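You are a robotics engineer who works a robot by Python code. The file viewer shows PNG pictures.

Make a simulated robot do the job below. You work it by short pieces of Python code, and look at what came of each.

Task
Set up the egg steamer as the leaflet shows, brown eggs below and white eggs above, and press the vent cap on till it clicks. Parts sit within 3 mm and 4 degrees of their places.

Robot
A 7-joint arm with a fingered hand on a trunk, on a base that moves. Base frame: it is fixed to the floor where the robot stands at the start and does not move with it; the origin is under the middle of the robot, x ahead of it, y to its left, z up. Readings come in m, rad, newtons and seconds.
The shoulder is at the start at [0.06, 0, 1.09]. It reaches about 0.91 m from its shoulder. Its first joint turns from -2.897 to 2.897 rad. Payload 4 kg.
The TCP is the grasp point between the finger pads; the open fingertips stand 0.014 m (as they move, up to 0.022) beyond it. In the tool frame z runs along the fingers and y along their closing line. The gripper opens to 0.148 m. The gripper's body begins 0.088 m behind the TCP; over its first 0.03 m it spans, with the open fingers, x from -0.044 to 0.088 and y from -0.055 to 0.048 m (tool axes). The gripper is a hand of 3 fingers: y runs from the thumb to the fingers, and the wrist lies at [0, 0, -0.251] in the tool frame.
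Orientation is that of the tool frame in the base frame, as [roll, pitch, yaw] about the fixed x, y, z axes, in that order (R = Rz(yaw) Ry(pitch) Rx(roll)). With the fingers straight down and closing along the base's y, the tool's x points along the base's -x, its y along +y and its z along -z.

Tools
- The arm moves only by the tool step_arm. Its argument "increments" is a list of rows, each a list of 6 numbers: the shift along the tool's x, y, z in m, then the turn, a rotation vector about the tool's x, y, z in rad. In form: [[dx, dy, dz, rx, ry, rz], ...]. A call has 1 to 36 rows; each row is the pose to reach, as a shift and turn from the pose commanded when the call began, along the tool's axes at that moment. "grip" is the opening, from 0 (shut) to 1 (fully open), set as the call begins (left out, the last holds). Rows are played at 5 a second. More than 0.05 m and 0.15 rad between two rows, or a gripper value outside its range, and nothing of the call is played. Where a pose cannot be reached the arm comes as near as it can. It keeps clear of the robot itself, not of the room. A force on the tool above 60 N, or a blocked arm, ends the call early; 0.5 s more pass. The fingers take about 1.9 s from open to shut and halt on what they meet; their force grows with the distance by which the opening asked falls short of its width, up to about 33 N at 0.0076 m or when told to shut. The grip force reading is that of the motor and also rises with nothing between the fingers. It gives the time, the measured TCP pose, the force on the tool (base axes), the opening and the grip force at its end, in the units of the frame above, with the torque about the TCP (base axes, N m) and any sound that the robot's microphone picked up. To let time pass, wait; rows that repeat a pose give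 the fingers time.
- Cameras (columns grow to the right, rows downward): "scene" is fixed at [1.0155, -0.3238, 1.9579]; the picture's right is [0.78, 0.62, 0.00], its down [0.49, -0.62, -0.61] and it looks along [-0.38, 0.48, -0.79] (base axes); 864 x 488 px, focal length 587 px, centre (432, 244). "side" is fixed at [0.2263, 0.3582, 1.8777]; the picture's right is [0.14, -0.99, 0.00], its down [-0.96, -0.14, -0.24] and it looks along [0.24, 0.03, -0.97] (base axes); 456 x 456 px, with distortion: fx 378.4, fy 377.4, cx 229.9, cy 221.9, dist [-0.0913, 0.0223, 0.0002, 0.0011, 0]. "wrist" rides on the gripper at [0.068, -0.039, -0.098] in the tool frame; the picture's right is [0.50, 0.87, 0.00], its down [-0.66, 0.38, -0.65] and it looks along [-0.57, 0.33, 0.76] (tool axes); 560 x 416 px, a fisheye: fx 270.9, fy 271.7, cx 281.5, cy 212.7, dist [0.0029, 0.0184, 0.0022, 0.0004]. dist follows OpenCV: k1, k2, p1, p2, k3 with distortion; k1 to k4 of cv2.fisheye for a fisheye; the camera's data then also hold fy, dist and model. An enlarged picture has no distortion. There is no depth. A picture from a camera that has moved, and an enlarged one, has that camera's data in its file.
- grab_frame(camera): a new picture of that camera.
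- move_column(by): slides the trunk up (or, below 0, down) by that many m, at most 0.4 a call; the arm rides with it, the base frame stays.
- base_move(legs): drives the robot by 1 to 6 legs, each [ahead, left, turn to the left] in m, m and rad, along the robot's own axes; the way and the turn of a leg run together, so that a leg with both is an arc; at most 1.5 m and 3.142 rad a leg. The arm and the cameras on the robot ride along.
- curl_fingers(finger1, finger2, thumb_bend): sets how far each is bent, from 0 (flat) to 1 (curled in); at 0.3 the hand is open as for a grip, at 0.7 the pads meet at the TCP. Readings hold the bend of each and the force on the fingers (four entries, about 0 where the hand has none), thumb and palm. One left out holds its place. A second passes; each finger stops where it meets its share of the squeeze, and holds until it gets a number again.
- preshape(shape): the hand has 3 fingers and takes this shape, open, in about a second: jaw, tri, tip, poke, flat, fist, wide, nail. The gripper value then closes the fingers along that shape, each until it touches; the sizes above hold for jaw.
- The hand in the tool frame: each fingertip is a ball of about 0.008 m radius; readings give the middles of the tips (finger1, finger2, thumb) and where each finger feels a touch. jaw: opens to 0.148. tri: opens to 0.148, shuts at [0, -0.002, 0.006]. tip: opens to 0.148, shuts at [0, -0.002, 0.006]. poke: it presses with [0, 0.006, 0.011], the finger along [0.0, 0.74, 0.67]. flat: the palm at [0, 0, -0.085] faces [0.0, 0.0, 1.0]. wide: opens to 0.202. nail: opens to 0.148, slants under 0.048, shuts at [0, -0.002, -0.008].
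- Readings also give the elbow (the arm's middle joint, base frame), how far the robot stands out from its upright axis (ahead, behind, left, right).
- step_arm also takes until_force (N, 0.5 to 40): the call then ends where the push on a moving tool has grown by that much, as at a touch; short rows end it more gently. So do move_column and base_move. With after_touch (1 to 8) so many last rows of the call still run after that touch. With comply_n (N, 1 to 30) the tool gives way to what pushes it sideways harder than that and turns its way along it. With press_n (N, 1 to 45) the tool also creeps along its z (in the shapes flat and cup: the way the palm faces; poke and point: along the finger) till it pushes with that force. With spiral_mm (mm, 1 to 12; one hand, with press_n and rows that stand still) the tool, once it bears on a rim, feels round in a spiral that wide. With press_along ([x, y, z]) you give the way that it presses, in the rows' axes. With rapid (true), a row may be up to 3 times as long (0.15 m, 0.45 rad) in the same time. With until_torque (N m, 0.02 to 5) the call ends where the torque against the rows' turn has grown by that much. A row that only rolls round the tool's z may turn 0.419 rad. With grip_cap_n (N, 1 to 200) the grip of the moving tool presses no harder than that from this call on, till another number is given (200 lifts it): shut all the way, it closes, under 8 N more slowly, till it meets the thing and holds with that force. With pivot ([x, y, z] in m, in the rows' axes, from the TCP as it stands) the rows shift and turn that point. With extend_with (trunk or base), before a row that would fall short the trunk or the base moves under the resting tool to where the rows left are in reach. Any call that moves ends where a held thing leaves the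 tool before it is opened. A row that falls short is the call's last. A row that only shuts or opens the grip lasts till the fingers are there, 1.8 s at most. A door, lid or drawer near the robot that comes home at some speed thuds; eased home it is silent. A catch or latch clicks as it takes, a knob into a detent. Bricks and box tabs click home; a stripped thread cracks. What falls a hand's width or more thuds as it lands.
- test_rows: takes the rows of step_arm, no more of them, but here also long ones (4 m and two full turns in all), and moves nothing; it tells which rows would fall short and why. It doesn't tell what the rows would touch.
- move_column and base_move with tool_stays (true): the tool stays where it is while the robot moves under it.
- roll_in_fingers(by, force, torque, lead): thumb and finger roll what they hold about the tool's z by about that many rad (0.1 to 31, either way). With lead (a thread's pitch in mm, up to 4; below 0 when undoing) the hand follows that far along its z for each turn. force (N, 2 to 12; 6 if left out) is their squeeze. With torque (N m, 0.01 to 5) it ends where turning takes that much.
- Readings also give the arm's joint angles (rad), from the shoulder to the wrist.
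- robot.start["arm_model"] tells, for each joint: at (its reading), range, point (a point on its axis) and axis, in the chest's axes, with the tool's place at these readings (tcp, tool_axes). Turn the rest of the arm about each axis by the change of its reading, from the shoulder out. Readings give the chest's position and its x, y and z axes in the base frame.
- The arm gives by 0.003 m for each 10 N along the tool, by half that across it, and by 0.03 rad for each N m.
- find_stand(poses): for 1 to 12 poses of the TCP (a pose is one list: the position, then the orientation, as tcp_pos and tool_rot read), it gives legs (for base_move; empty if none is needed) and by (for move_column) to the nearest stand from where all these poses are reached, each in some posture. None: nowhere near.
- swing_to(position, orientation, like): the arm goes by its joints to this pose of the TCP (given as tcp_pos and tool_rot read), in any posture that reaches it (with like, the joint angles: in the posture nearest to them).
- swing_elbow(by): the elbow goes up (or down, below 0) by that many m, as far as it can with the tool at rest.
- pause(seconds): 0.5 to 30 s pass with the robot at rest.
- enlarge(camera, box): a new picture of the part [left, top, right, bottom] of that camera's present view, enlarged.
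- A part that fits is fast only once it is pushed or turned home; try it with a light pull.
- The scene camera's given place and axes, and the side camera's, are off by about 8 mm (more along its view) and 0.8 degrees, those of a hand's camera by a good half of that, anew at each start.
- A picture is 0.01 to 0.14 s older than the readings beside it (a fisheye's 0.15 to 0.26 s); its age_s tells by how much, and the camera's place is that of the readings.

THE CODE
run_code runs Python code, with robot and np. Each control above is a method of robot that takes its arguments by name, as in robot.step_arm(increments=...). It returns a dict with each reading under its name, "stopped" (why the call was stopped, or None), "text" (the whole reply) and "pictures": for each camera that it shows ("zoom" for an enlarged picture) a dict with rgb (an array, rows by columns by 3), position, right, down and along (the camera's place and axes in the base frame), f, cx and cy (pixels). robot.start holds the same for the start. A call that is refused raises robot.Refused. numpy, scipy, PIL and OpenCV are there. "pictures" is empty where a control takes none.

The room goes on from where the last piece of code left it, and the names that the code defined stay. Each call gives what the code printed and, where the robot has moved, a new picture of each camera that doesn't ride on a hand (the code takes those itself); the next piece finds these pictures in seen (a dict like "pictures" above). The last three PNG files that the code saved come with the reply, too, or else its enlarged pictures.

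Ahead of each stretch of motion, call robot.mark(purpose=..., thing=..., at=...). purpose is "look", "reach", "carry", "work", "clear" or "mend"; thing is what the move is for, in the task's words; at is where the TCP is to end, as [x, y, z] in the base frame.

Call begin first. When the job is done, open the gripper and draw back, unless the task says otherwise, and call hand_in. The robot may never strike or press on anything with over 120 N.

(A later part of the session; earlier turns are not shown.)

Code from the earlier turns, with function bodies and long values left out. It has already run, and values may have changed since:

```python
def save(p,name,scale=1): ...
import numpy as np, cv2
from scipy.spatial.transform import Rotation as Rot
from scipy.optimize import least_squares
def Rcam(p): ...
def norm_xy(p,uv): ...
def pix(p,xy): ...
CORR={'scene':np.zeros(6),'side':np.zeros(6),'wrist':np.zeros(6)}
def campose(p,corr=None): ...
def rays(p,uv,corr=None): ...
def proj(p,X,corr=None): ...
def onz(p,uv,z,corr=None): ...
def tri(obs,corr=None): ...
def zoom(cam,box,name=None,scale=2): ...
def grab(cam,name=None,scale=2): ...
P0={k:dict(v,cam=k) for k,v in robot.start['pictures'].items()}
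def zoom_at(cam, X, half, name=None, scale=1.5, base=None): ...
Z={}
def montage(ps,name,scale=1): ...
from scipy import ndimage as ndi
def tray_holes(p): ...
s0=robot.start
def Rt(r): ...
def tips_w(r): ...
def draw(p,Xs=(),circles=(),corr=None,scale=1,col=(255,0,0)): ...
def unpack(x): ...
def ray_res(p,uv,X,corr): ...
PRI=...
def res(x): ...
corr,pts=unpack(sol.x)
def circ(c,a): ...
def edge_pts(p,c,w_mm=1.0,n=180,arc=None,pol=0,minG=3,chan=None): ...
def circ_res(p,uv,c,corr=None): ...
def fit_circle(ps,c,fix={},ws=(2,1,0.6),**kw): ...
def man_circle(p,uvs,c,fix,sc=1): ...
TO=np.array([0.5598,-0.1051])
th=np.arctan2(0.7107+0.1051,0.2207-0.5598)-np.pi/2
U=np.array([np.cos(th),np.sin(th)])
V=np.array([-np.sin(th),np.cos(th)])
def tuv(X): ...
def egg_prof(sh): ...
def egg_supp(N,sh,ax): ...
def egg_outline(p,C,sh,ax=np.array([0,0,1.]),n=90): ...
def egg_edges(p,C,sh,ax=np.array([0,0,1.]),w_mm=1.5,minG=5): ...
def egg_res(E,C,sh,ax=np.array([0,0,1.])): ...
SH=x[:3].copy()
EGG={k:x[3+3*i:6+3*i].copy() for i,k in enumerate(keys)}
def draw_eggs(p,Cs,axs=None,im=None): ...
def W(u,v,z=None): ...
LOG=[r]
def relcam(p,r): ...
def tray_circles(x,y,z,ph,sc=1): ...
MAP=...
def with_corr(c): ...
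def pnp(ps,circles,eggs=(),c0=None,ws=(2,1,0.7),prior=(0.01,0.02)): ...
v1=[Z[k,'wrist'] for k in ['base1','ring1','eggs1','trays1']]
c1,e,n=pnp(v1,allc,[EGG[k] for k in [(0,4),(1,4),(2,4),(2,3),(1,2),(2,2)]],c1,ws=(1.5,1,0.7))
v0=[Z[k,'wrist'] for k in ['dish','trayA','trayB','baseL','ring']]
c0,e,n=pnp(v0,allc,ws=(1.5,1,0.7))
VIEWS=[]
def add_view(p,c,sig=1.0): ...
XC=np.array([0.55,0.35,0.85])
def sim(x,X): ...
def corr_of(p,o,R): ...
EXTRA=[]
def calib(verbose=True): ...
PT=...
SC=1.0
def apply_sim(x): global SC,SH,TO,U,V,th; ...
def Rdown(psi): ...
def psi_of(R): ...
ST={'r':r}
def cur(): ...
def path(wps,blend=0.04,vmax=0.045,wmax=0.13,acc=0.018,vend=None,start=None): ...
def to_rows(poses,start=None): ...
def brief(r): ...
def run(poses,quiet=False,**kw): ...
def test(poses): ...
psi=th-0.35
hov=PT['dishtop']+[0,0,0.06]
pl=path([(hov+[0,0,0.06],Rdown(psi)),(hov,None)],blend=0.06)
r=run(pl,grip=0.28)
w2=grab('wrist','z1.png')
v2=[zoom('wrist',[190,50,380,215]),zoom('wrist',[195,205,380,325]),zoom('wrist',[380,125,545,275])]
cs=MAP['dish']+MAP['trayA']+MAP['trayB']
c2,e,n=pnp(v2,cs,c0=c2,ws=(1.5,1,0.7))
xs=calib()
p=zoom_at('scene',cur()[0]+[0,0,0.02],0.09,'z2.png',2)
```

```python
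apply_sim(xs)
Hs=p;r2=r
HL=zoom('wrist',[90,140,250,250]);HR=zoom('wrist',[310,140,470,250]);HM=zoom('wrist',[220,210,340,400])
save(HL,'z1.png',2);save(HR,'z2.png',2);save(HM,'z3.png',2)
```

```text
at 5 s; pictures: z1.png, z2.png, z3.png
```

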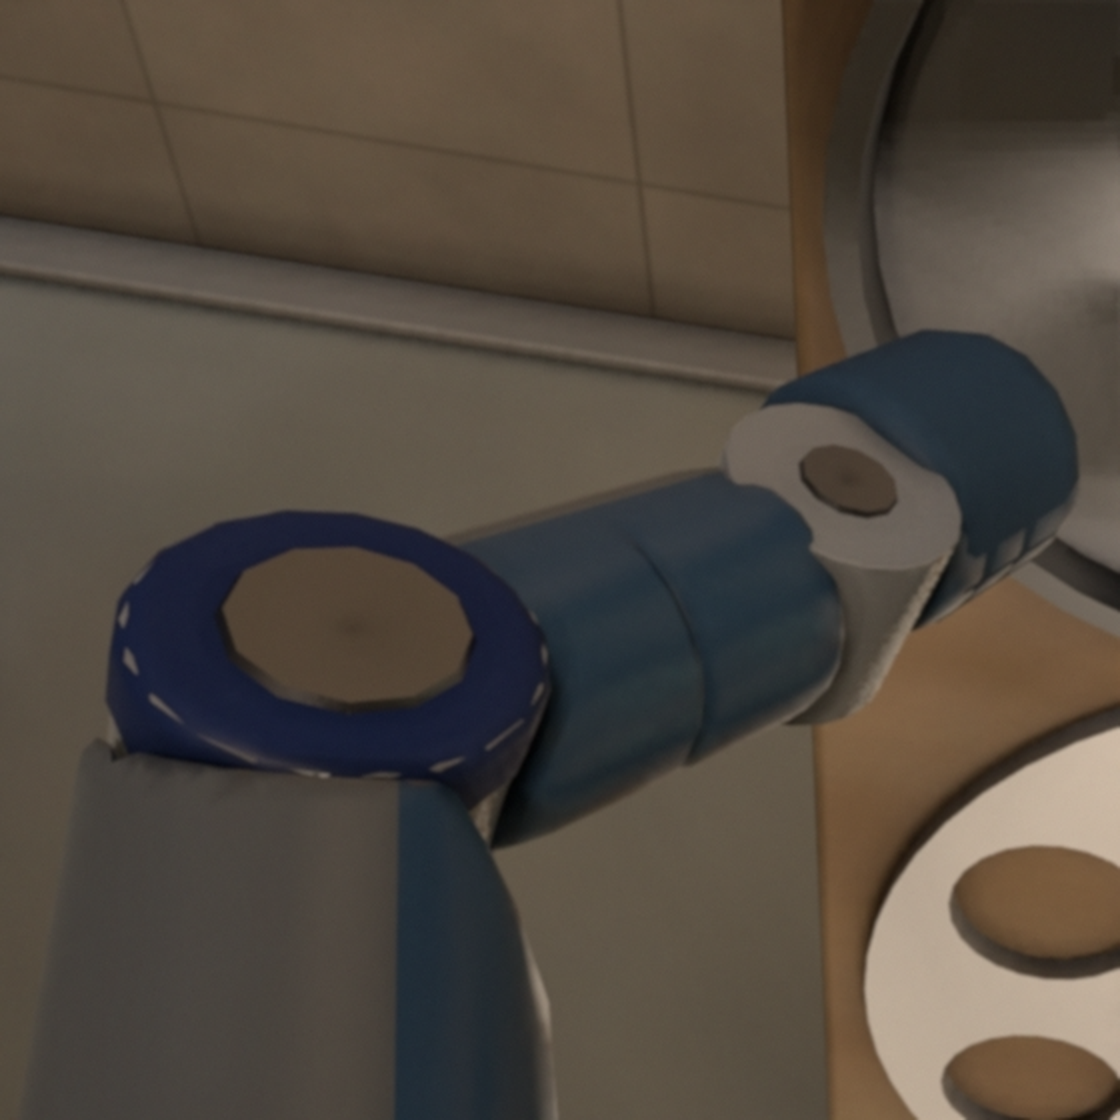

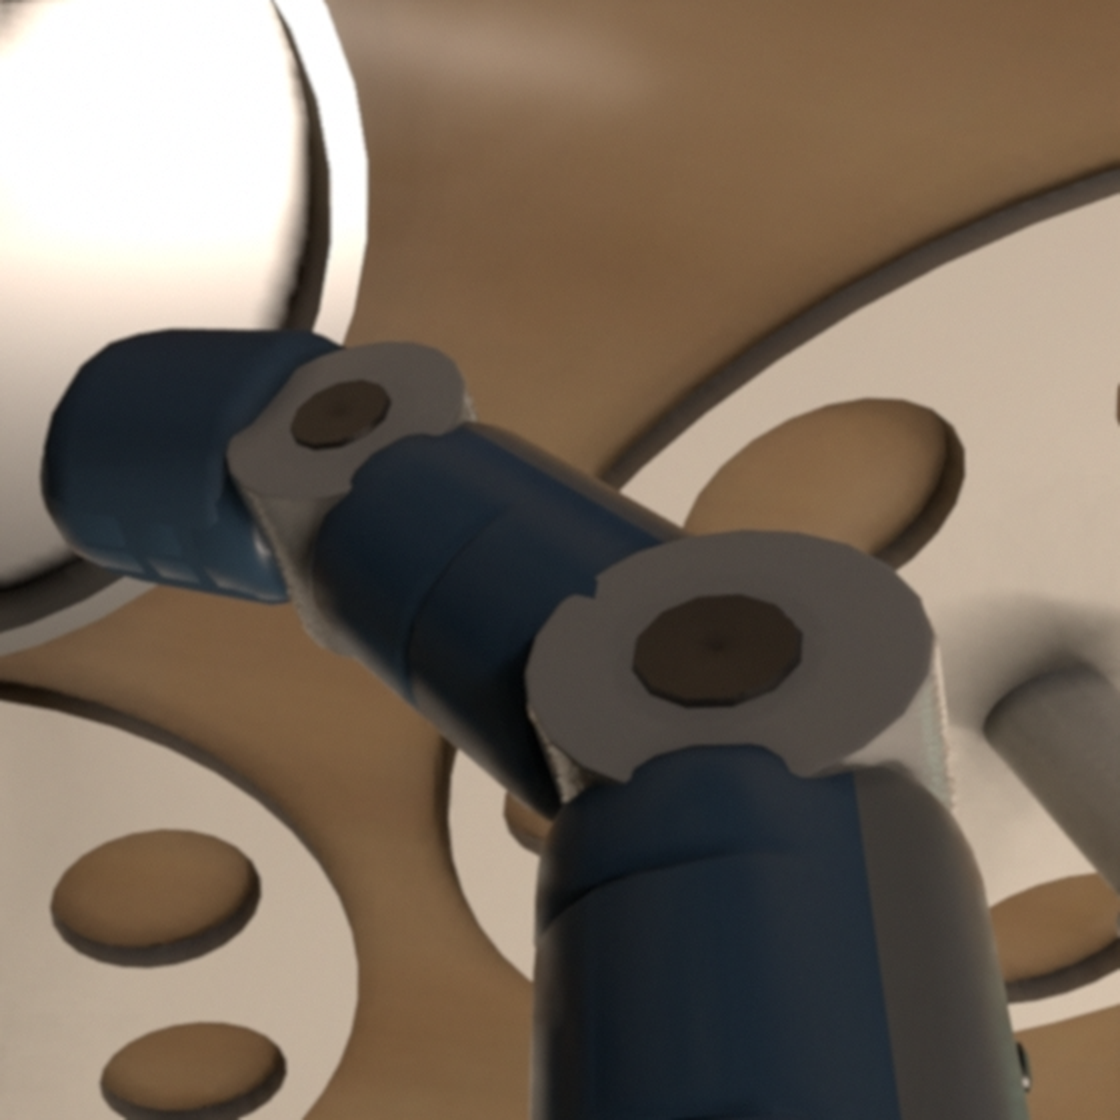

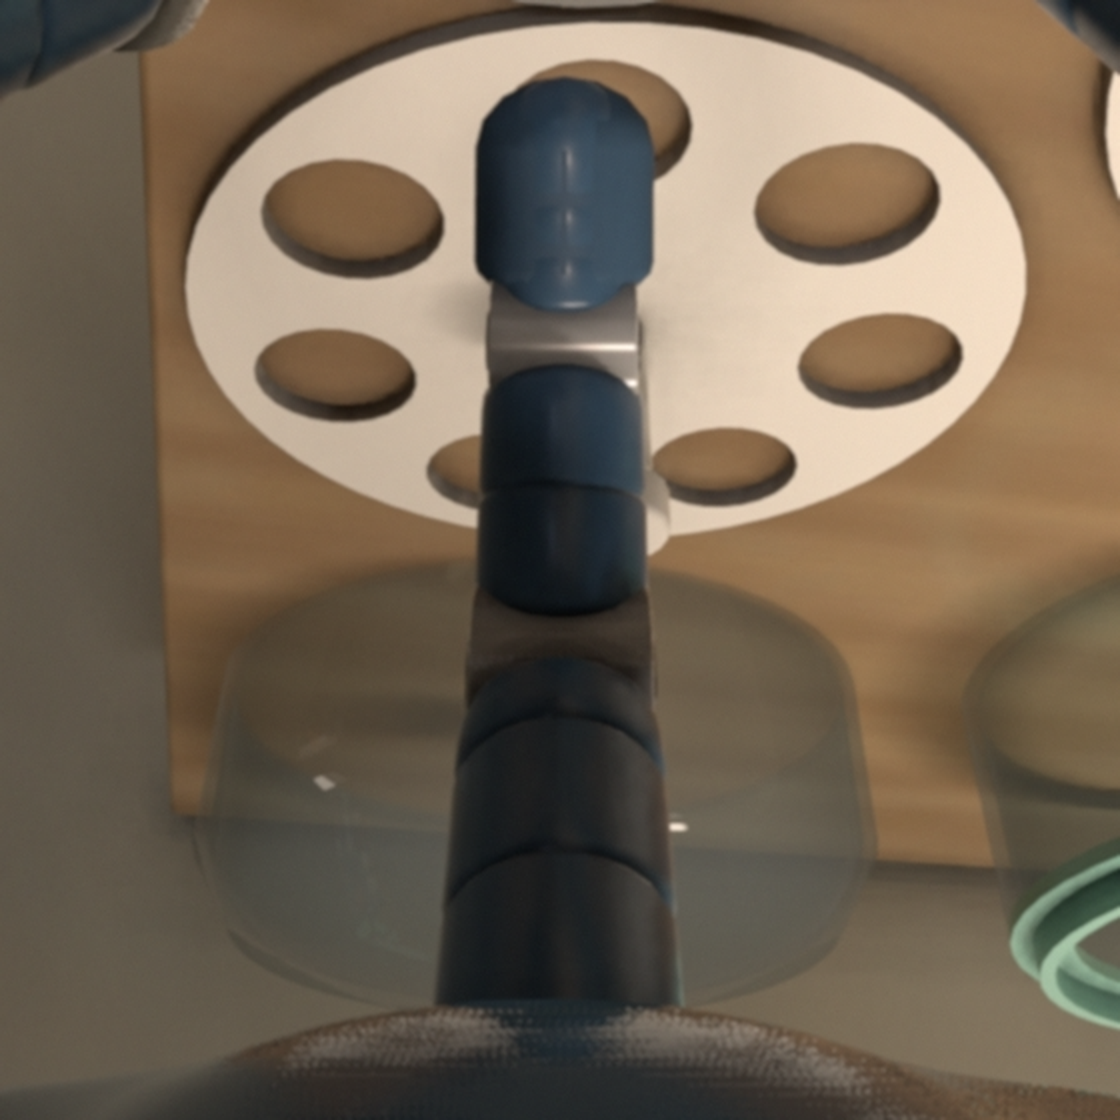

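```python
AL=np.radians([30,150,-90])
def hub(p,uv,rr,fi,hw,corr=None):
    o,d=rays(p,uv,corr);R=Rt(rr);o=R.T@(o-np.array(rr['tcp_pos']));d=R.T@d[0]
    er=np.array([np.cos(AL[fi]),np.sin(AL[fi]),0]);n=np.array([-er[1],er[0],0]);n=n*np.sign(n@o)
    X=o+d*(hw-n@o)/(n@d);return np.round([X@er*1000,X[2]*1000],1)
h2=lambda uv,s:(np.array(uv)+.5)/s-.5
for hw in [0.0085,0.0105]:
    print('hw',hw)
    print('thumb PIP',hub(HL,h2((355,625),2),r2,2,hw+.002),hub(Hs,h2((685,733),2),r2,2,hw+.002),'DIP',hub(HL,h2((849,478),2),r2,2,hw-.001),hub(Hs,h2((768,708),2),r2,2,hw-.001))
    print('f1 PIP',hub(HR,h2((715,646),2),r2,0,hw),'DIP',hub(HR,h2((340,411),2),r2,0,hw-.001),'f2 PIP',hub(Hs,h2((1160,529),2),r2,1,hw),'DIP',hub(Hs,h2((1108,598),2),r2,1,hw-.001))
    pw=P0['wrist'];ps=Z['hand','scene'];pd=Z['hand','side']
    print('open thumb PIP',hub(pw,h2((191,402),2),s0,2,hw+.002),hub(ps,h2((513,455),1.4),s0,2,hw+.002),'DIP',hub(pw,h2((220,277),2),s0,2,hw-.001),hub(ps,h2((508,530),1.4),s0,2,hw-.001))
    print('open f1 PIP',hub(pw,h2((934,410),2),s0,0,hw),hub(pd,h2((1441-1209.6,454),1.4),s0,0,hw),'DIP',hub(pw,h2((901,281),2),s0,0,hw-.001),hub(pd,h2((1395-1209.6,484),1.4),s0,0,hw-.001))
    print('open f2 PIP',hub(ps,h2((805,371),1.4),s0,1,hw),hub(pd,h2((1455-1209.6,186),1.4),s0,1,hw),'DIP',hub(ps,h2((846,428),1.4),s0,1,hw-.001),hub(pd,h2((1412-1209.6,182),1.4),s0,1,hw-.001))
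def draw_balls(p,Cs,rad,scale=1):
    im=cv2.resize(p['rgb'],None,fx=scale,fy=scale,interpolation=cv2.INTER_CUBIC)
    for C in Cs:
        for q in proj(p,egg_outline(p,C,[rad,rad,0],n=60)[0]): cv2.circle(im,tuple(int(round(((v+.5)*scale-.5)*16)) for v in q),12,(0,255,0),-1,cv2.LINE_AA,4)
    return im
T2=tips_w(r2)
with with_corr(corr_of(HL,VIEWS[-1]['o'],VIEWS[-1]['R'])): pass
montage([draw_balls(p,T2,0.008) for p in (HL,HM,HR)],'z1.png')
save(draw_balls(Hs,T2,0.008,2),'z2.png')
```

```text
hw 0.0085
thumb PIP [ 57.3 -44.5] [ 58.3 -42. ] DIP [ 39.4 -14.1] [ 38.  -10.4]
f1 PIP [ 54.5 -41.8] DIP [43.7 -8.8] f2 PIP [ 55.6 -40.4] DIP [44.1 -6.4]
open thumb PIP [ 66.4 -49.9] [ 67.3 -50.1] DIP [ 79.5 -16.9] [ 78.1 -14. ]
open f1 PIP [ 66.1 -48.7] [ 66.3 -47.4] DIP [ 77.9 -16. ] [ 76.5 -13.4]
open f2 PIP [ 67.5 -48.9] [ 67.5 -48.3] DIP [ 78.1 -16.6] [ 78.1 -14.2]
hw 0.0105
thumb PIP [ 56.8 -46.4] [ 59.6 -47.4] DIP [ 39.4 -16.8] [ 39.4 -15.8]
f1 PIP [ 54.1 -43.7] DIP [ 43.6 -11.7] f2 PIP [ 56.2 -44.9] DIP [ 44.7 -10.9]
open thumb PIP [ 65.5 -51.6] [ 68.3 -52.6] DIP [ 78.2 -19.6] [ 79.  -16.7]
open f1 PIP [ 65.2 -50.3] [ 68.9 -55.1] DIP [ 76.7 -18.6] [ 78.9 -21.4]
open f2 PIP [ 68.5 -51.5] [ 67.2 -52.3] DIP [ 79.  -19.2] [ 77.8 -18.4]
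at 5 s; pictures: z1.png, z2.png
```

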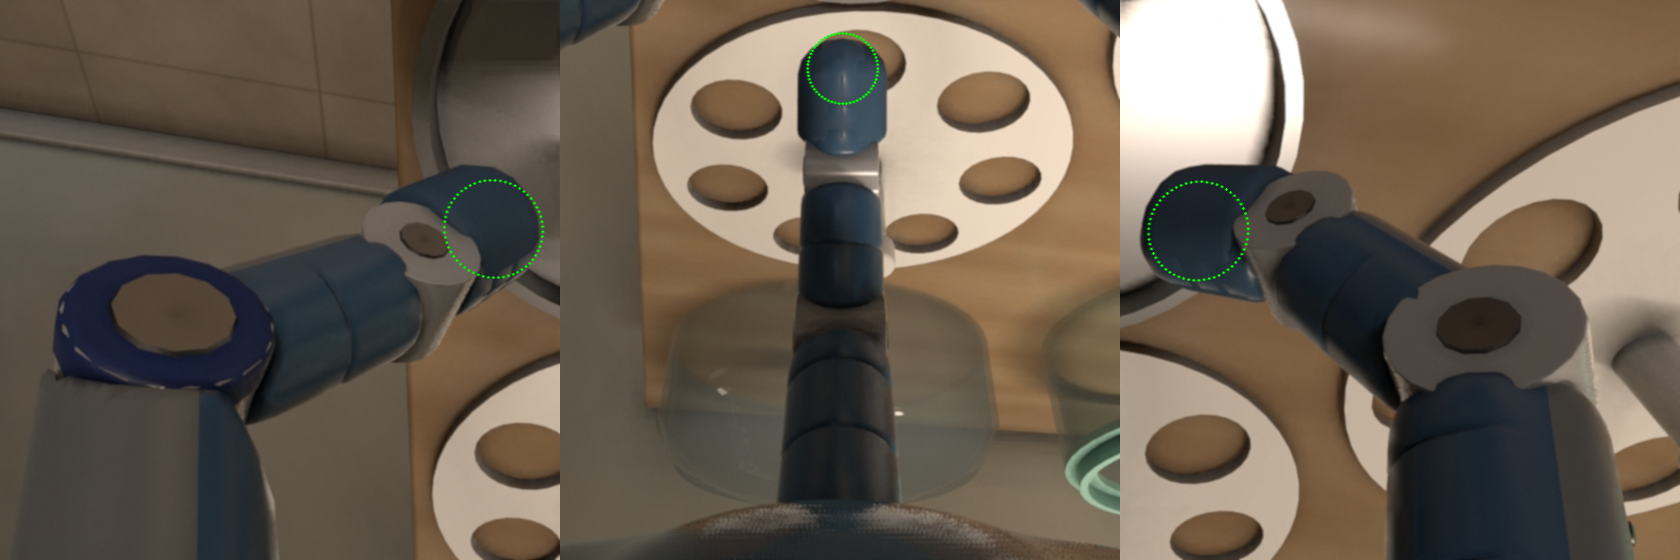

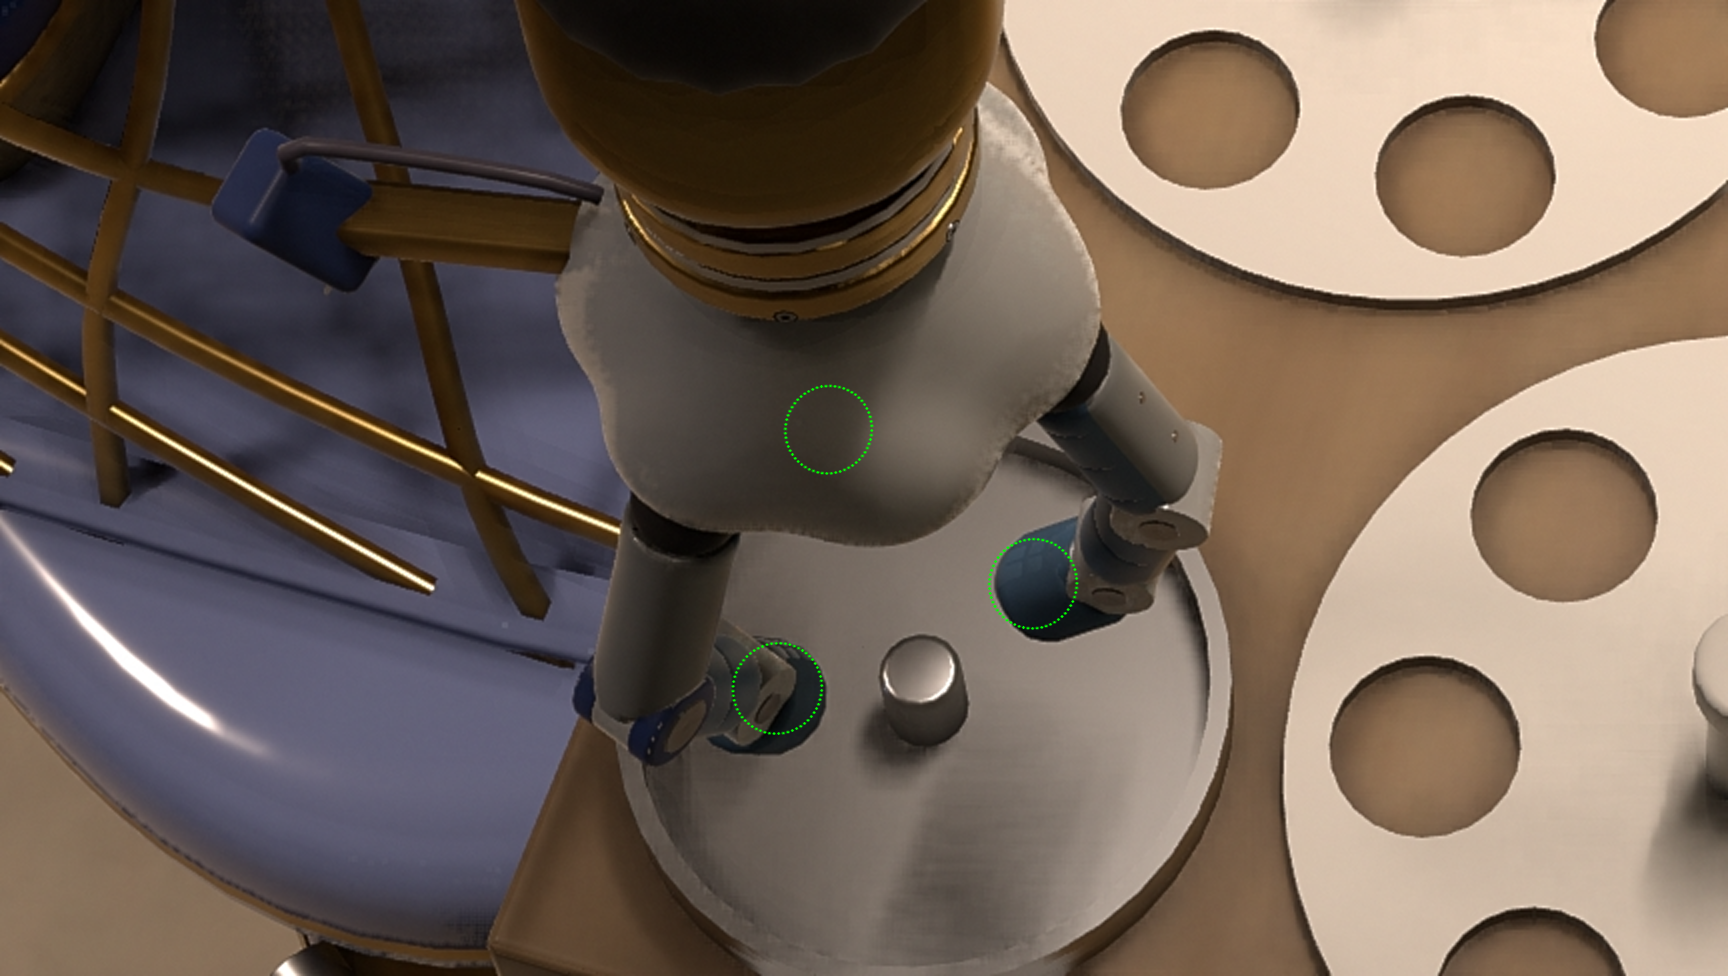

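```python
D=MAP['dish'][0];print(D,PT['dishtop'],PT['table'])
g=np.r_[D[:2],PT['dishtop'][2]+0.0005]
r=run(path([(g,Rdown(psi))]),grip=0.2);print(g,r['fingertips'])
w3=grab('wrist','z1.png')
print(relcam(w3,r)[0])
```

```text
[ 0.59609067 -0.02128957  0.81350482  0.05898458] [ 0.59604159 -0.02132305  0.82190742] [0.55084527 0.35406678 0.80142756]
t=7.3 tcp=[0.5985, -0.0198, 0.8234] rot=[3.141, 0.005, -3.101] F=[0.2, -0.1, 0.1] open=0.0301 gf=0.1 ff=[0.0, 0.0, 0.1, 0.0, 0.0, 0.0] stop=None
   joints allow a turn about the tool's z of: [6.109, -1.745]
[ 0.59609067 -0.02128957  0.82240742] [[0.0207, 0.0127, 0.0056], [-0.0193, 0.0113, 0.0058], [-0.0004, -0.0231, 0.0063]]
[ 0.0681 -0.04   -0.0993]
at 7 s; pictures: scene, side, z1.png
```

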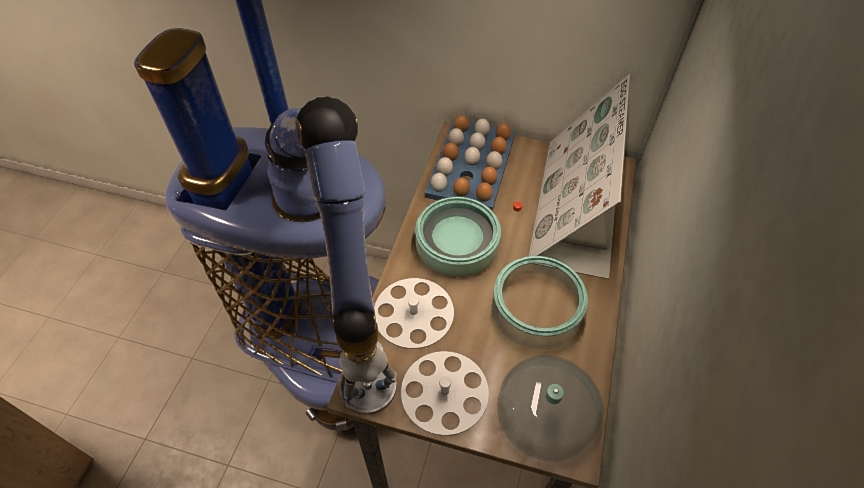

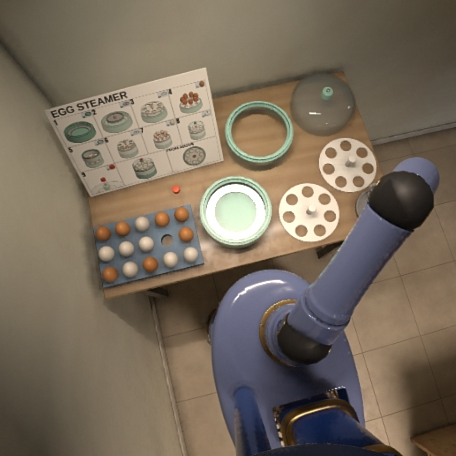

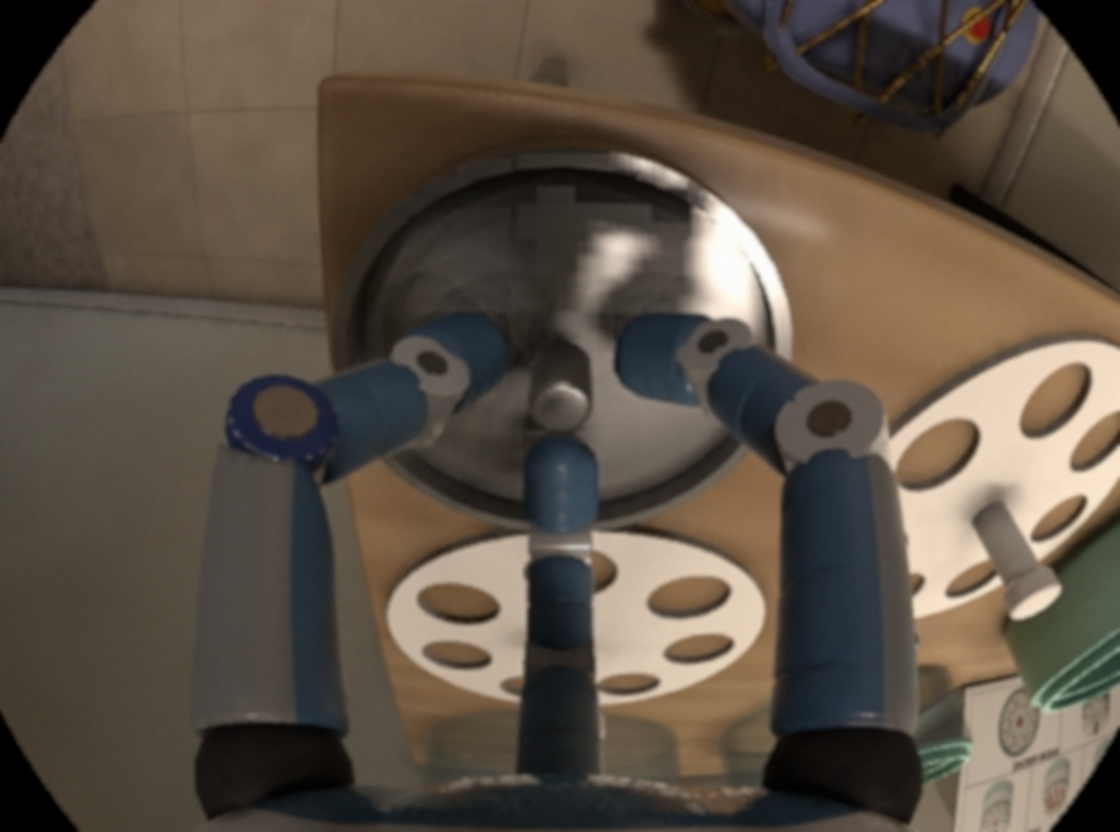

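```python
def apply_rows(cmd,row):
    p,R=cmd;return p+R@np.array(row[:3]),R@Rot.from_rotvec(row[3:]).as_matrix()
# rebuild the commanded pose
m1=(np.array(r2['tcp_pos']),Rt(r2))
ST['cmd']=apply_rows((hov,Rdown(psi)),to_rows([(g,Rdown(psi))],start=m1)[0])
ST['cmd']=(ST['cmd'][0]+[0,0,0.001],ST['cmd'][1])
def meas(): r=ST['r'];return np.array(r['tcp_pos']),Rt(r)
def cur(): return ST['cmd']
def run(poses,quiet=False,**kw):
    rows=to_rows(poses);assert len(rows)<=36,len(rows)
    r=robot.step_arm(increments=rows,**kw);ST['r']=r;LOG.append(r)
    ST['cmd']=poses[-1] if not r['stopped'] else meas()
    if not quiet:
        brief(r);p,R=meas()
        print('   err mm',((p-poses[-1][0])*1000).round(1),'mrad',(Rot.from_matrix(R@poses[-1][1].T).as_rotvec()*1000).round(0))
    return r
g2=g+[0,0,-0.0005]
r=run([(g2,Rdown(psi))]*3,grip=0.0,grip_cap_n=12);print(r['fingertips'])
w3=grab('wrist','z1.png')
```

```text
t=8.4 tcp=[0.5953, -0.0225, 0.8227] rot=[3.141, 0.003, -3.096] F=[-0.5, -0.6, 1.1] open=0.0095 gf=8.6 ff=[1.3, 1.1, 0.0, 0.0, 1.5, 0.0] stop=None
   mean force: [-0.37, -0.08, 0.64]
   touch: [[0.0058, 0.0048, 0.0061], [-0.0072, 0.0045, 0.0056], [-0.0005, -0.0074, 0.0076]]
   joints allow a turn about the tool's z of: [6.109, -1.745]
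   err mm [-0.8 -1.2  0.8] mrad [ 1. -3. -1.]
[[0.0127, 0.0082, 0.0063], [-0.0145, 0.0081, 0.0062], [-0.0002, -0.013, 0.0069]]
at 8 s; pictures: scene, side, z1.png
```

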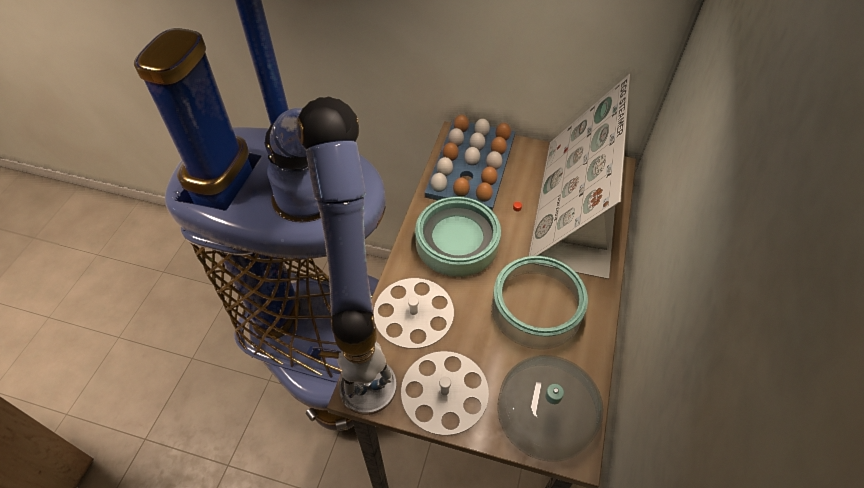

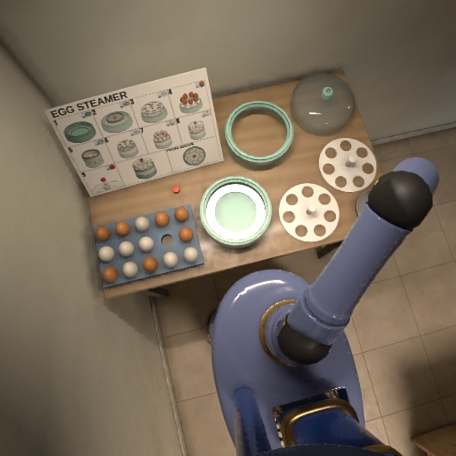

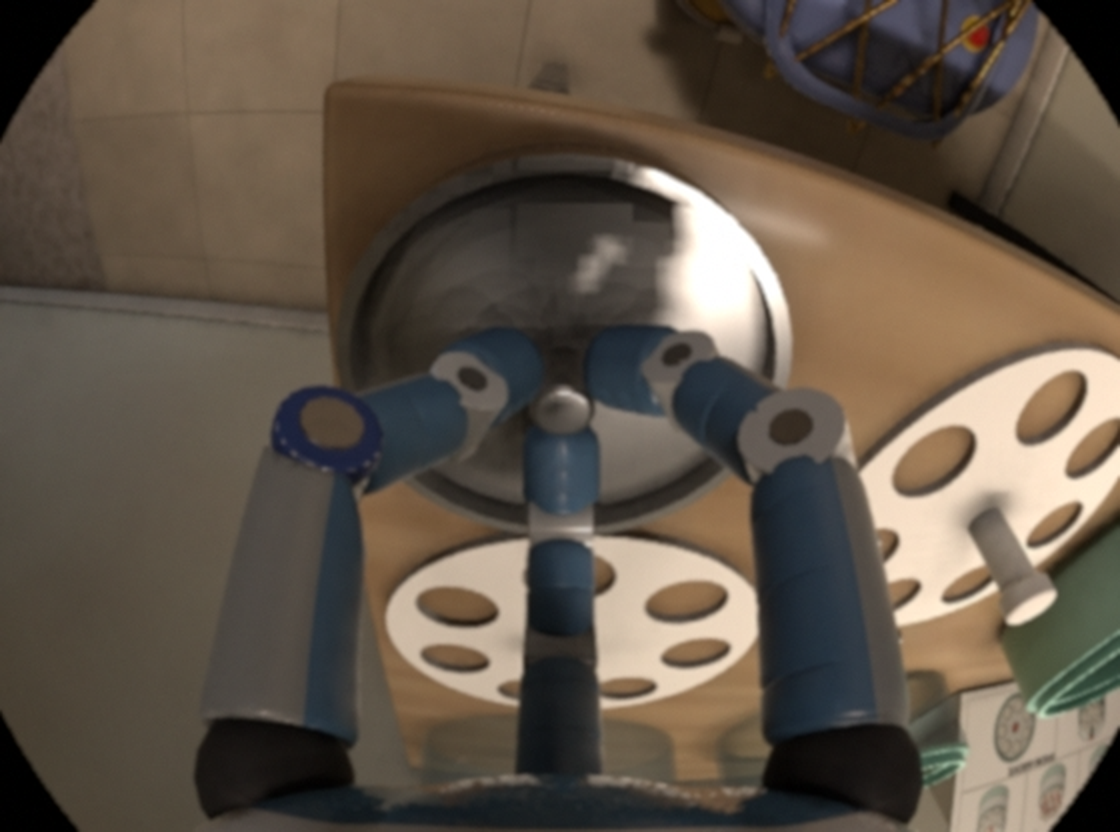

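```python
BCn=lambda: np.mean([c[:2] for c in MAP['base']],0)
dz_dish=g2[2]-PT['table'][2]
tz=PT['recess'][2]+dz_dish
robot.mark(purpose='carry',thing='water dish',at=[*map(float,BCn()),float(tz)])
pl=path([(np.r_[g2[:2],0.935],None),(np.r_[BCn(),0.935],Rdown(psi+0.35)),(np.r_[BCn(),tz+0.018],None)],blend=[0.06,0.035]);print(len(pl))
r=run(pl);print(r['fingertips'])
w4=grab('wrist','z1.png')
pz=zoom('scene',[410,180,506,279],'z2.png',1.6)
```

```text
16
t=12.1 tcp=[0.5133, 0.3897, 0.8724] rot=[3.14, -0.001, -2.748] F=[-0.4, 0.2, -1.1] open=0.0124 gf=11.7 ff=[9.3, 11.0, 0.1, 0.1, 10.4, 0.1] stop=None
   touch: [[0.0064, 0.0042, 0.0053], [-0.008, 0.0053, 0.0052], [-0.0004, -0.0069, 0.0048]]
   joints allow a turn about the tool's z of: [5.411, -2.618]
   err mm [-1.1  0.5  1. ] mrad [ 1.  2. -3.]
[[0.0115, 0.0073, 0.005], [-0.0123, 0.0079, 0.0051], [-0.0005, -0.0123, 0.0051]]
at 12 s; pictures: scene, side, z1.png, z2.png
```

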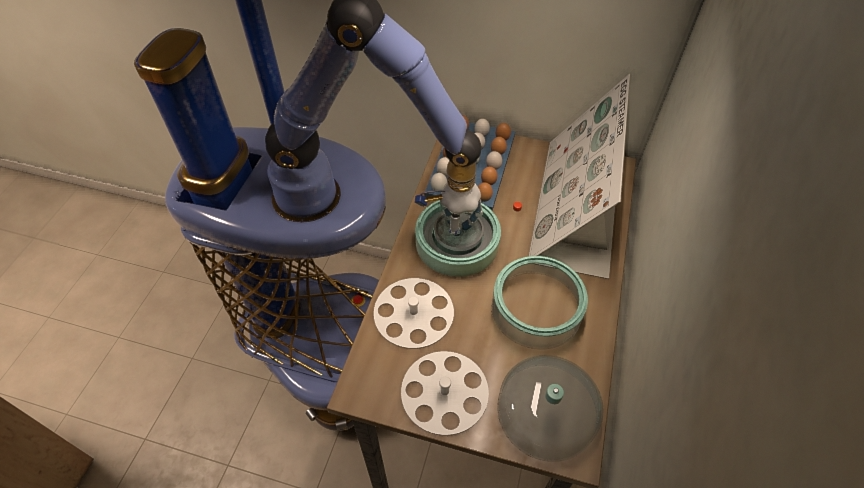

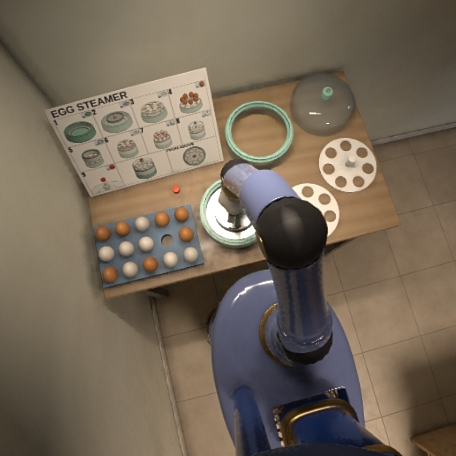

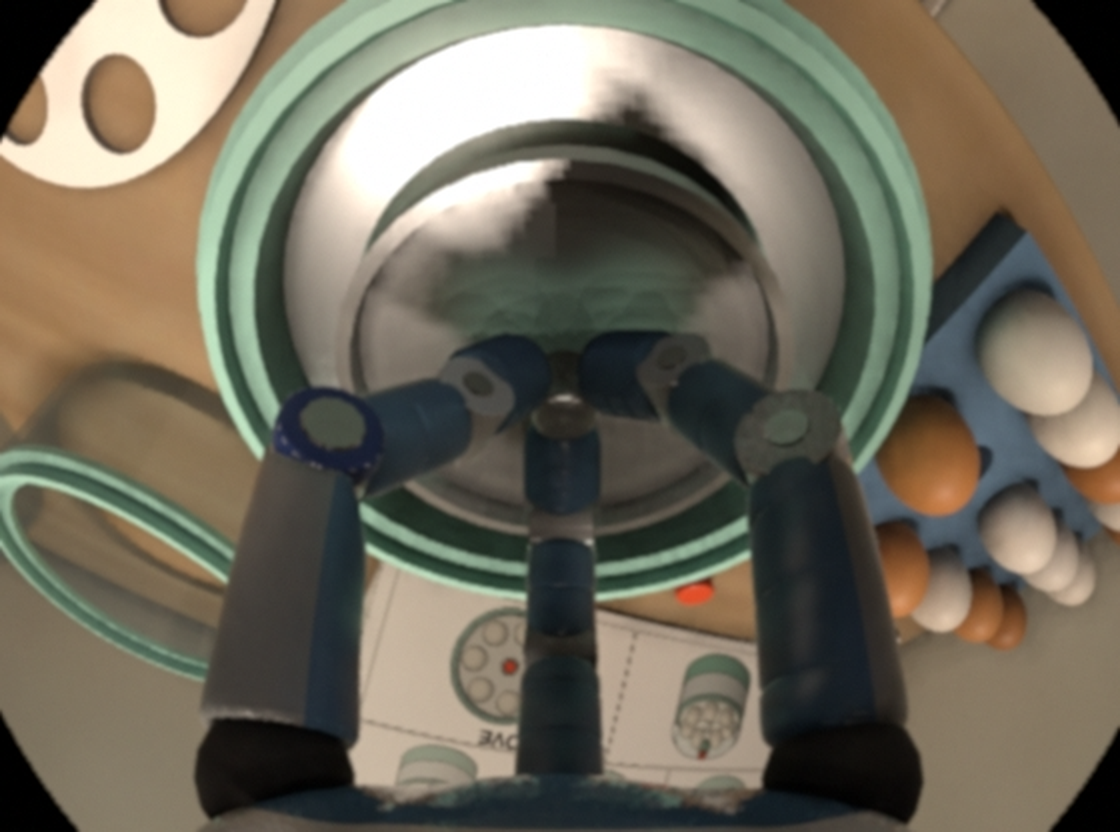

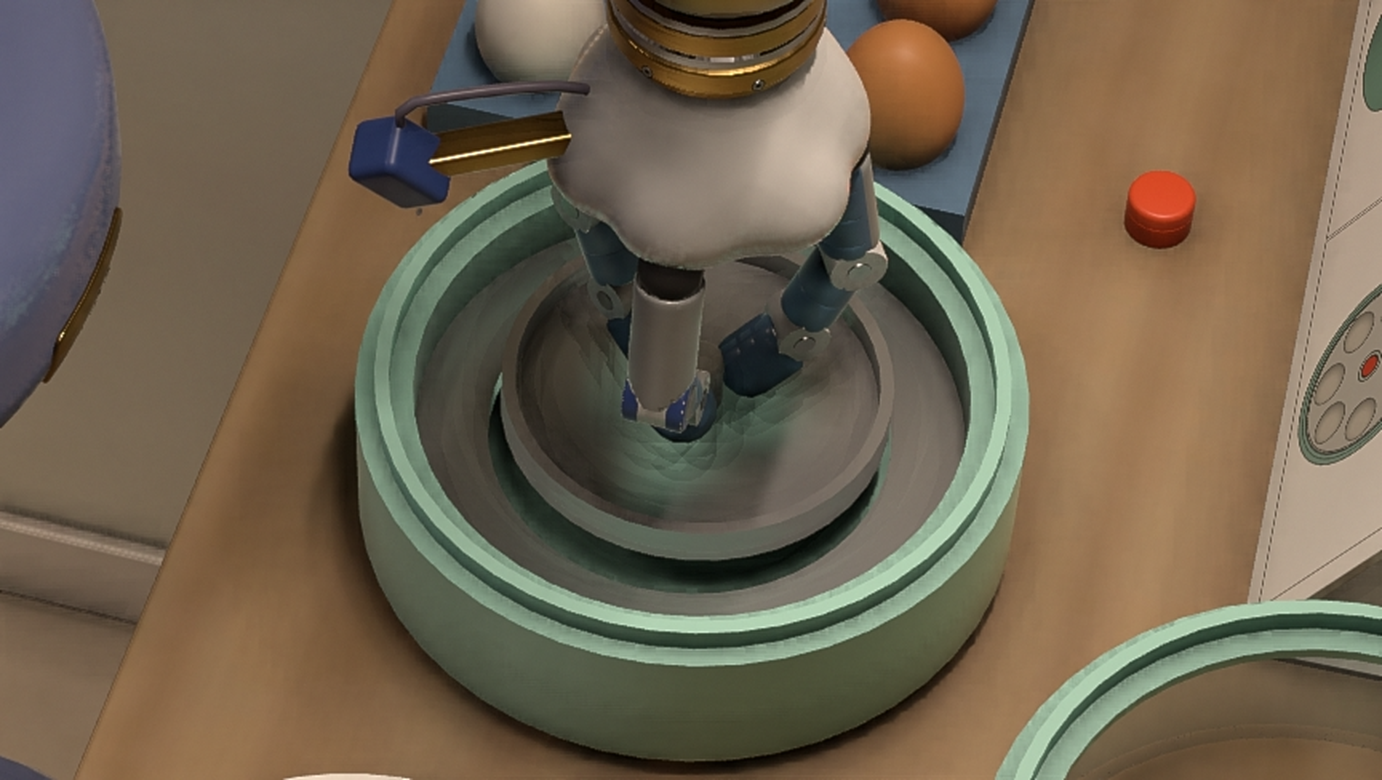

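```python
def edge_curve(p,P,Tn,w_mm,minG=4,pol=0,chan=None):
    uv=proj(p,P);t=proj(p,P+1e-4*Tn)-uv;nn=np.c_[t[:,1],-t[:,0]];nn/=np.linalg.norm(nn,axis=1)[:,None]+1e-12
    o,R=campose(p);w=max(2.0,w_mm*1e-3*p['f']/np.linalg.norm(P.mean(0)-o));s=np.arange(-w-1,w+1.01,0.25)
    if '_b' not in p: p['_b']=cv2.GaussianBlur(p['rgb'].astype(np.float32),(0,0),0.7)
    im=p['_b'];Q=uv[:,None,:]+s[None,:,None]*nn[:,None,:];H,W_=im.shape[:2]
    ok=(Q[...,0].min(1)>1)&(Q[...,0].max(1)<W_-2)&(Q[...,1].min(1)>1)&(Q[...,1].max(1)<H-2)&((P-o)@R[:,2]>0.01)
    Vv=np.stack([ndi.map_coordinates(im[...,k],[Q[...,1],Q[...,0]],order=1,mode='nearest') for k in range(3)],-1)
    g=np.linalg.norm((Vv[:,8:]-Vv[:,:-8])/2,axis=2);ss=s[4:-4];i=g.argmax(1)
    ok&=(i>0)&(i<len(ss)-1)&(g.max(1)>minG)
    return (uv+ss[i][:,None]*nn)[ok]
def pose_R(x): return Rot.from_rotvec([x[3],x[4],0]).as_matrix()@Rot.from_rotvec([0,0,x[5]]).as_matrix()
def model_curve(c,x,p=None,n=None):
    n=n or int(np.clip(c[3]*1500,36,150));a=np.linspace(0,2*np.pi,n,endpoint=False);R=pose_R(x)
    if len(c)>4 and p is not None:
        o=R.T@(campose(p)[0]-x[:3]);a0=np.arctan2(o[1]-c[1],o[0]-c[0]);a=a0+(0 if c[4]>0 else np.pi)+np.linspace(-1,1,n//2)*abs(c[4])
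    return circ(c,a)@R.T+x[:3],np.c_[-np.sin(a),np.cos(a),0*a]@R.T
def fit_part(ps,model,x0,ws=(2,1.2,0.7),free=(0,1,2,3,4),prior=None,minG=4):
    x=np.array(x0,float);x0=x.copy();fr=list(free);pr=np.array(prior if prior is not None else [.01,.01,.01,.1,.1,.1])
    for w in ws:
        E=[]
        for p in ps:
            for c in model:
                uv=edge_curve(p,*model_curve(c,x,p),w,minG)
                if len(uv)>3: E.append((*rays(p,uv),c))
        def f(y):
            z=x.copy();z[fr]=y;R=pose_R(z);out=[]
            for o,d,c in E:
                o=R.T@(o-z[:3]);d=d@R;X=o+d*((c[2]-o[2])/d[:,2])[:,None];v=X[:,:2]-np.array(c[:2]);rr=np.linalg.norm(v,axis=1)
                tn=np.c_[-v[:,1],v[:,0],0*rr]/rr[:,None];m=np.cross(d,tn);m/=np.linalg.norm(m,axis=1)[:,None]
                out.append((rr-c[3])*1000*np.abs((m[:,:2]*v).sum(1)/rr))
            out.append(((z-x0)/pr)[fr]*0.2);return np.concatenate(out)
        s=least_squares(f,x[fr],loss='cauchy',f_scale=max(0.15,w/5),x_scale=np.array([.001]*3+[.01]*3)[fr]);x[fr]=s.x
    return x,round(float(np.median(np.abs(s.fun))),3),len(s.fun)
def draw_part(p,model,x,im=None,col=(255,0,0)):
    im=p['rgb'].copy() if im is None else im
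    o,R=campose(p)
    for c in model:
        P=model_curve(c,x,p)[0];P=P[(P-o)@R[:,2]>0.01]
        if len(P)==0: continue
        for q in proj(p,P):
            if np.abs(q).max()<5000: cv2.circle(im,tuple(int(round(v*16)) for v in q),11,col,-1,cv2.LINE_AA,4)
    return im
def showx(nm,x,*a): print(nm,'xy-base mm',((x[:2]-BCn())*1000).round(2),'z',x[2].round(4),'tilt deg',np.degrees(x[3:5]).round(2),'yaw',np.degrees(x[5]).round(1),*a)
v4=[zoom('wrist',[130,20,430,310]),zoom('wrist',[440,120,560,310]),zoom('wrist',[0,0,150,110]),zoom('wrist',[0,200,130,350])]
c4,e,n=pnp(v4,MAP['base'][1:]+MAP['trayA']+MAP['ring'],[EGG[k] for k in [(0,4),(1,4),(1,2)]],ws=(1.5,1,0.7));print(c4,e,n)
M_dish=[[0,0,0.012*SC,0.0582*SC],[0,0,0.012*SC,0.0542*SC],[0,0,0,0.0582*SC,1.0]]
with with_corr(c4):
    x,e,n=fit_part([v4[0],pz],M_dish,np.r_[meas()[0]-[0,0,dz_dish],0,0,0]);showx('dish',x,e,n)
    montage([draw_part(p,M_dish,x,draw(p,circles=MAP['base'],col=(0,0,255))) for p in (v4[0],pz)],'z1.png',1.3)
print('tcp-base',(meas()[0][:2]-BCn())*1000)
add_view(v4[0],c4);xs=calib()
```

```text
[ 6.73658274e-04 -1.17620294e-03 -1.99189829e-03  1.04969763e-05
  3.43652923e-03 -4.49335507e-03] 0.12502363728424115 943
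dish xy-base mm [0.86 1.16] z 0.8517 tilt deg [-1.06  0.4 ] yaw 0.0 0.131 332
tcp-base [-1.06982426  0.54952125]
sim [ 1.14 -0.89 -0.13  0.54 -0.34] +- [1.72 1.99 3.16 1.9  1.44]
handeye [-1.   -2.27 -2.3  -0.45  1.72 -4.21] +- [1.7  2.23 2.78 0.6  1.36 1.54]
[[ 0.7 -0.6  0.5 -0.2 -1.2 -0.4]
 [-0.6 -1.4 -1.5 -0.3 -1.5  0.4]
 [-0.5 -0.2  0.   0.1  1.   0.4]
 [ 0.3  2.   0.9  0.4  1.7 -0.6]]
[-0.3 -0.8 -0.6 -0.1  0.3 -0.8 -0.  -0.1  0.6 -1.  -0.7 -0.7 -0.3 -0.4
 -0.8  0.  -0.2 -0.8]
at 12 s; pictures: z1.png
```

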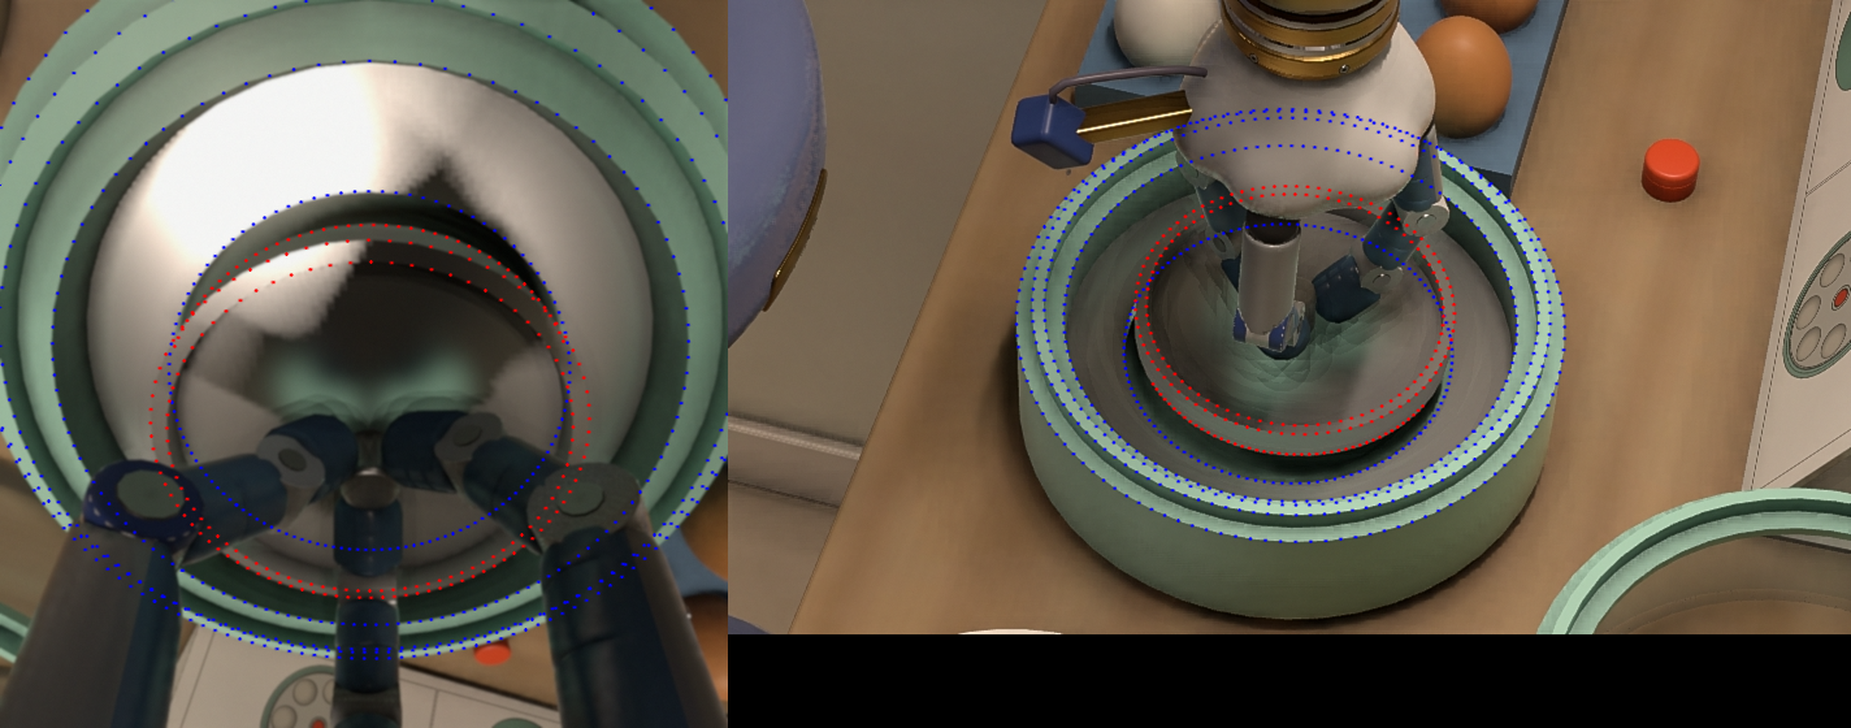

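```python
dxy=BCn()-x[:2];dzz=PT['recess'][2]-x[2];print(dxy,dzz)
dish_rel=(x[:3]-meas()[0]);dish_x=x.copy()
p0,R0=cur()
pl=[(p0+np.r_[dxy*min(1,(i+1)/2),z],R0) for i,z in enumerate([-0.004,-0.008,-0.012,-0.015,-0.017,dzz,dzz-0.001,dzz-0.002,dzz-0.003])]
r=run(pl,until_force=3)
pz=zoom('scene',[410,180,506,279]);wz=zoom('wrist',[130,20,430,310])
c5,e,n=pnp([wz],MAP['base'],ws=(1.5,1,0.7));print(c5,e,n)
with with_corr(c5):
    x,e,n=fit_part([wz,pz],M_dish[:2],np.r_[BCn(),PT['recess'][2],0,0,0]);showx('dish',x,e,n)
    montage([draw_part(p,M_dish[:2],x) for p in (wz,pz)],'z1.png',1.3)
```

```text
[-0.00086015 -0.00115606] -0.018715519589123764
t=14.2 tcp=[0.5135, 0.3883, 0.8542] rot=[3.14, 0.001, -2.748] F=[-0.2, -0.5, -0.6] open=0.0124 gf=11.9 ff=[10.1, 11.8, 0.0, 0.0, 10.2, 0.1] stop=stopped in row 8: the force on the tool changed by as much as was asked; the commanded pose now lies on the row's line, as far along as the tool got
   touch: [[0.0067, 0.0049, 0.0054], [-0.0078, 0.0054, 0.0052], [-0.0004, -0.0064, 0.0055]]
   joints allow a turn about the tool's z of: [5.411, -2.618]
   stopped in row 8: the force on the tool changed by as much as was asked; the commanded pose now lies on the row's line, as far along as the tool got
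   err mm [-0.   0.3  4.5] mrad [ 2. -0. -3.]
[ 0.00092129 -0.0023724  -0.00264179 -0.00188219 -0.00140545 -0.00167964] 0.13390244747245317 205
dish xy-base mm [0.69 0.72] z 0.8332 tilt deg [-0.19  0.07] yaw 0.0 0.091 256
at 14 s; pictures: scene, side, z1.png
```

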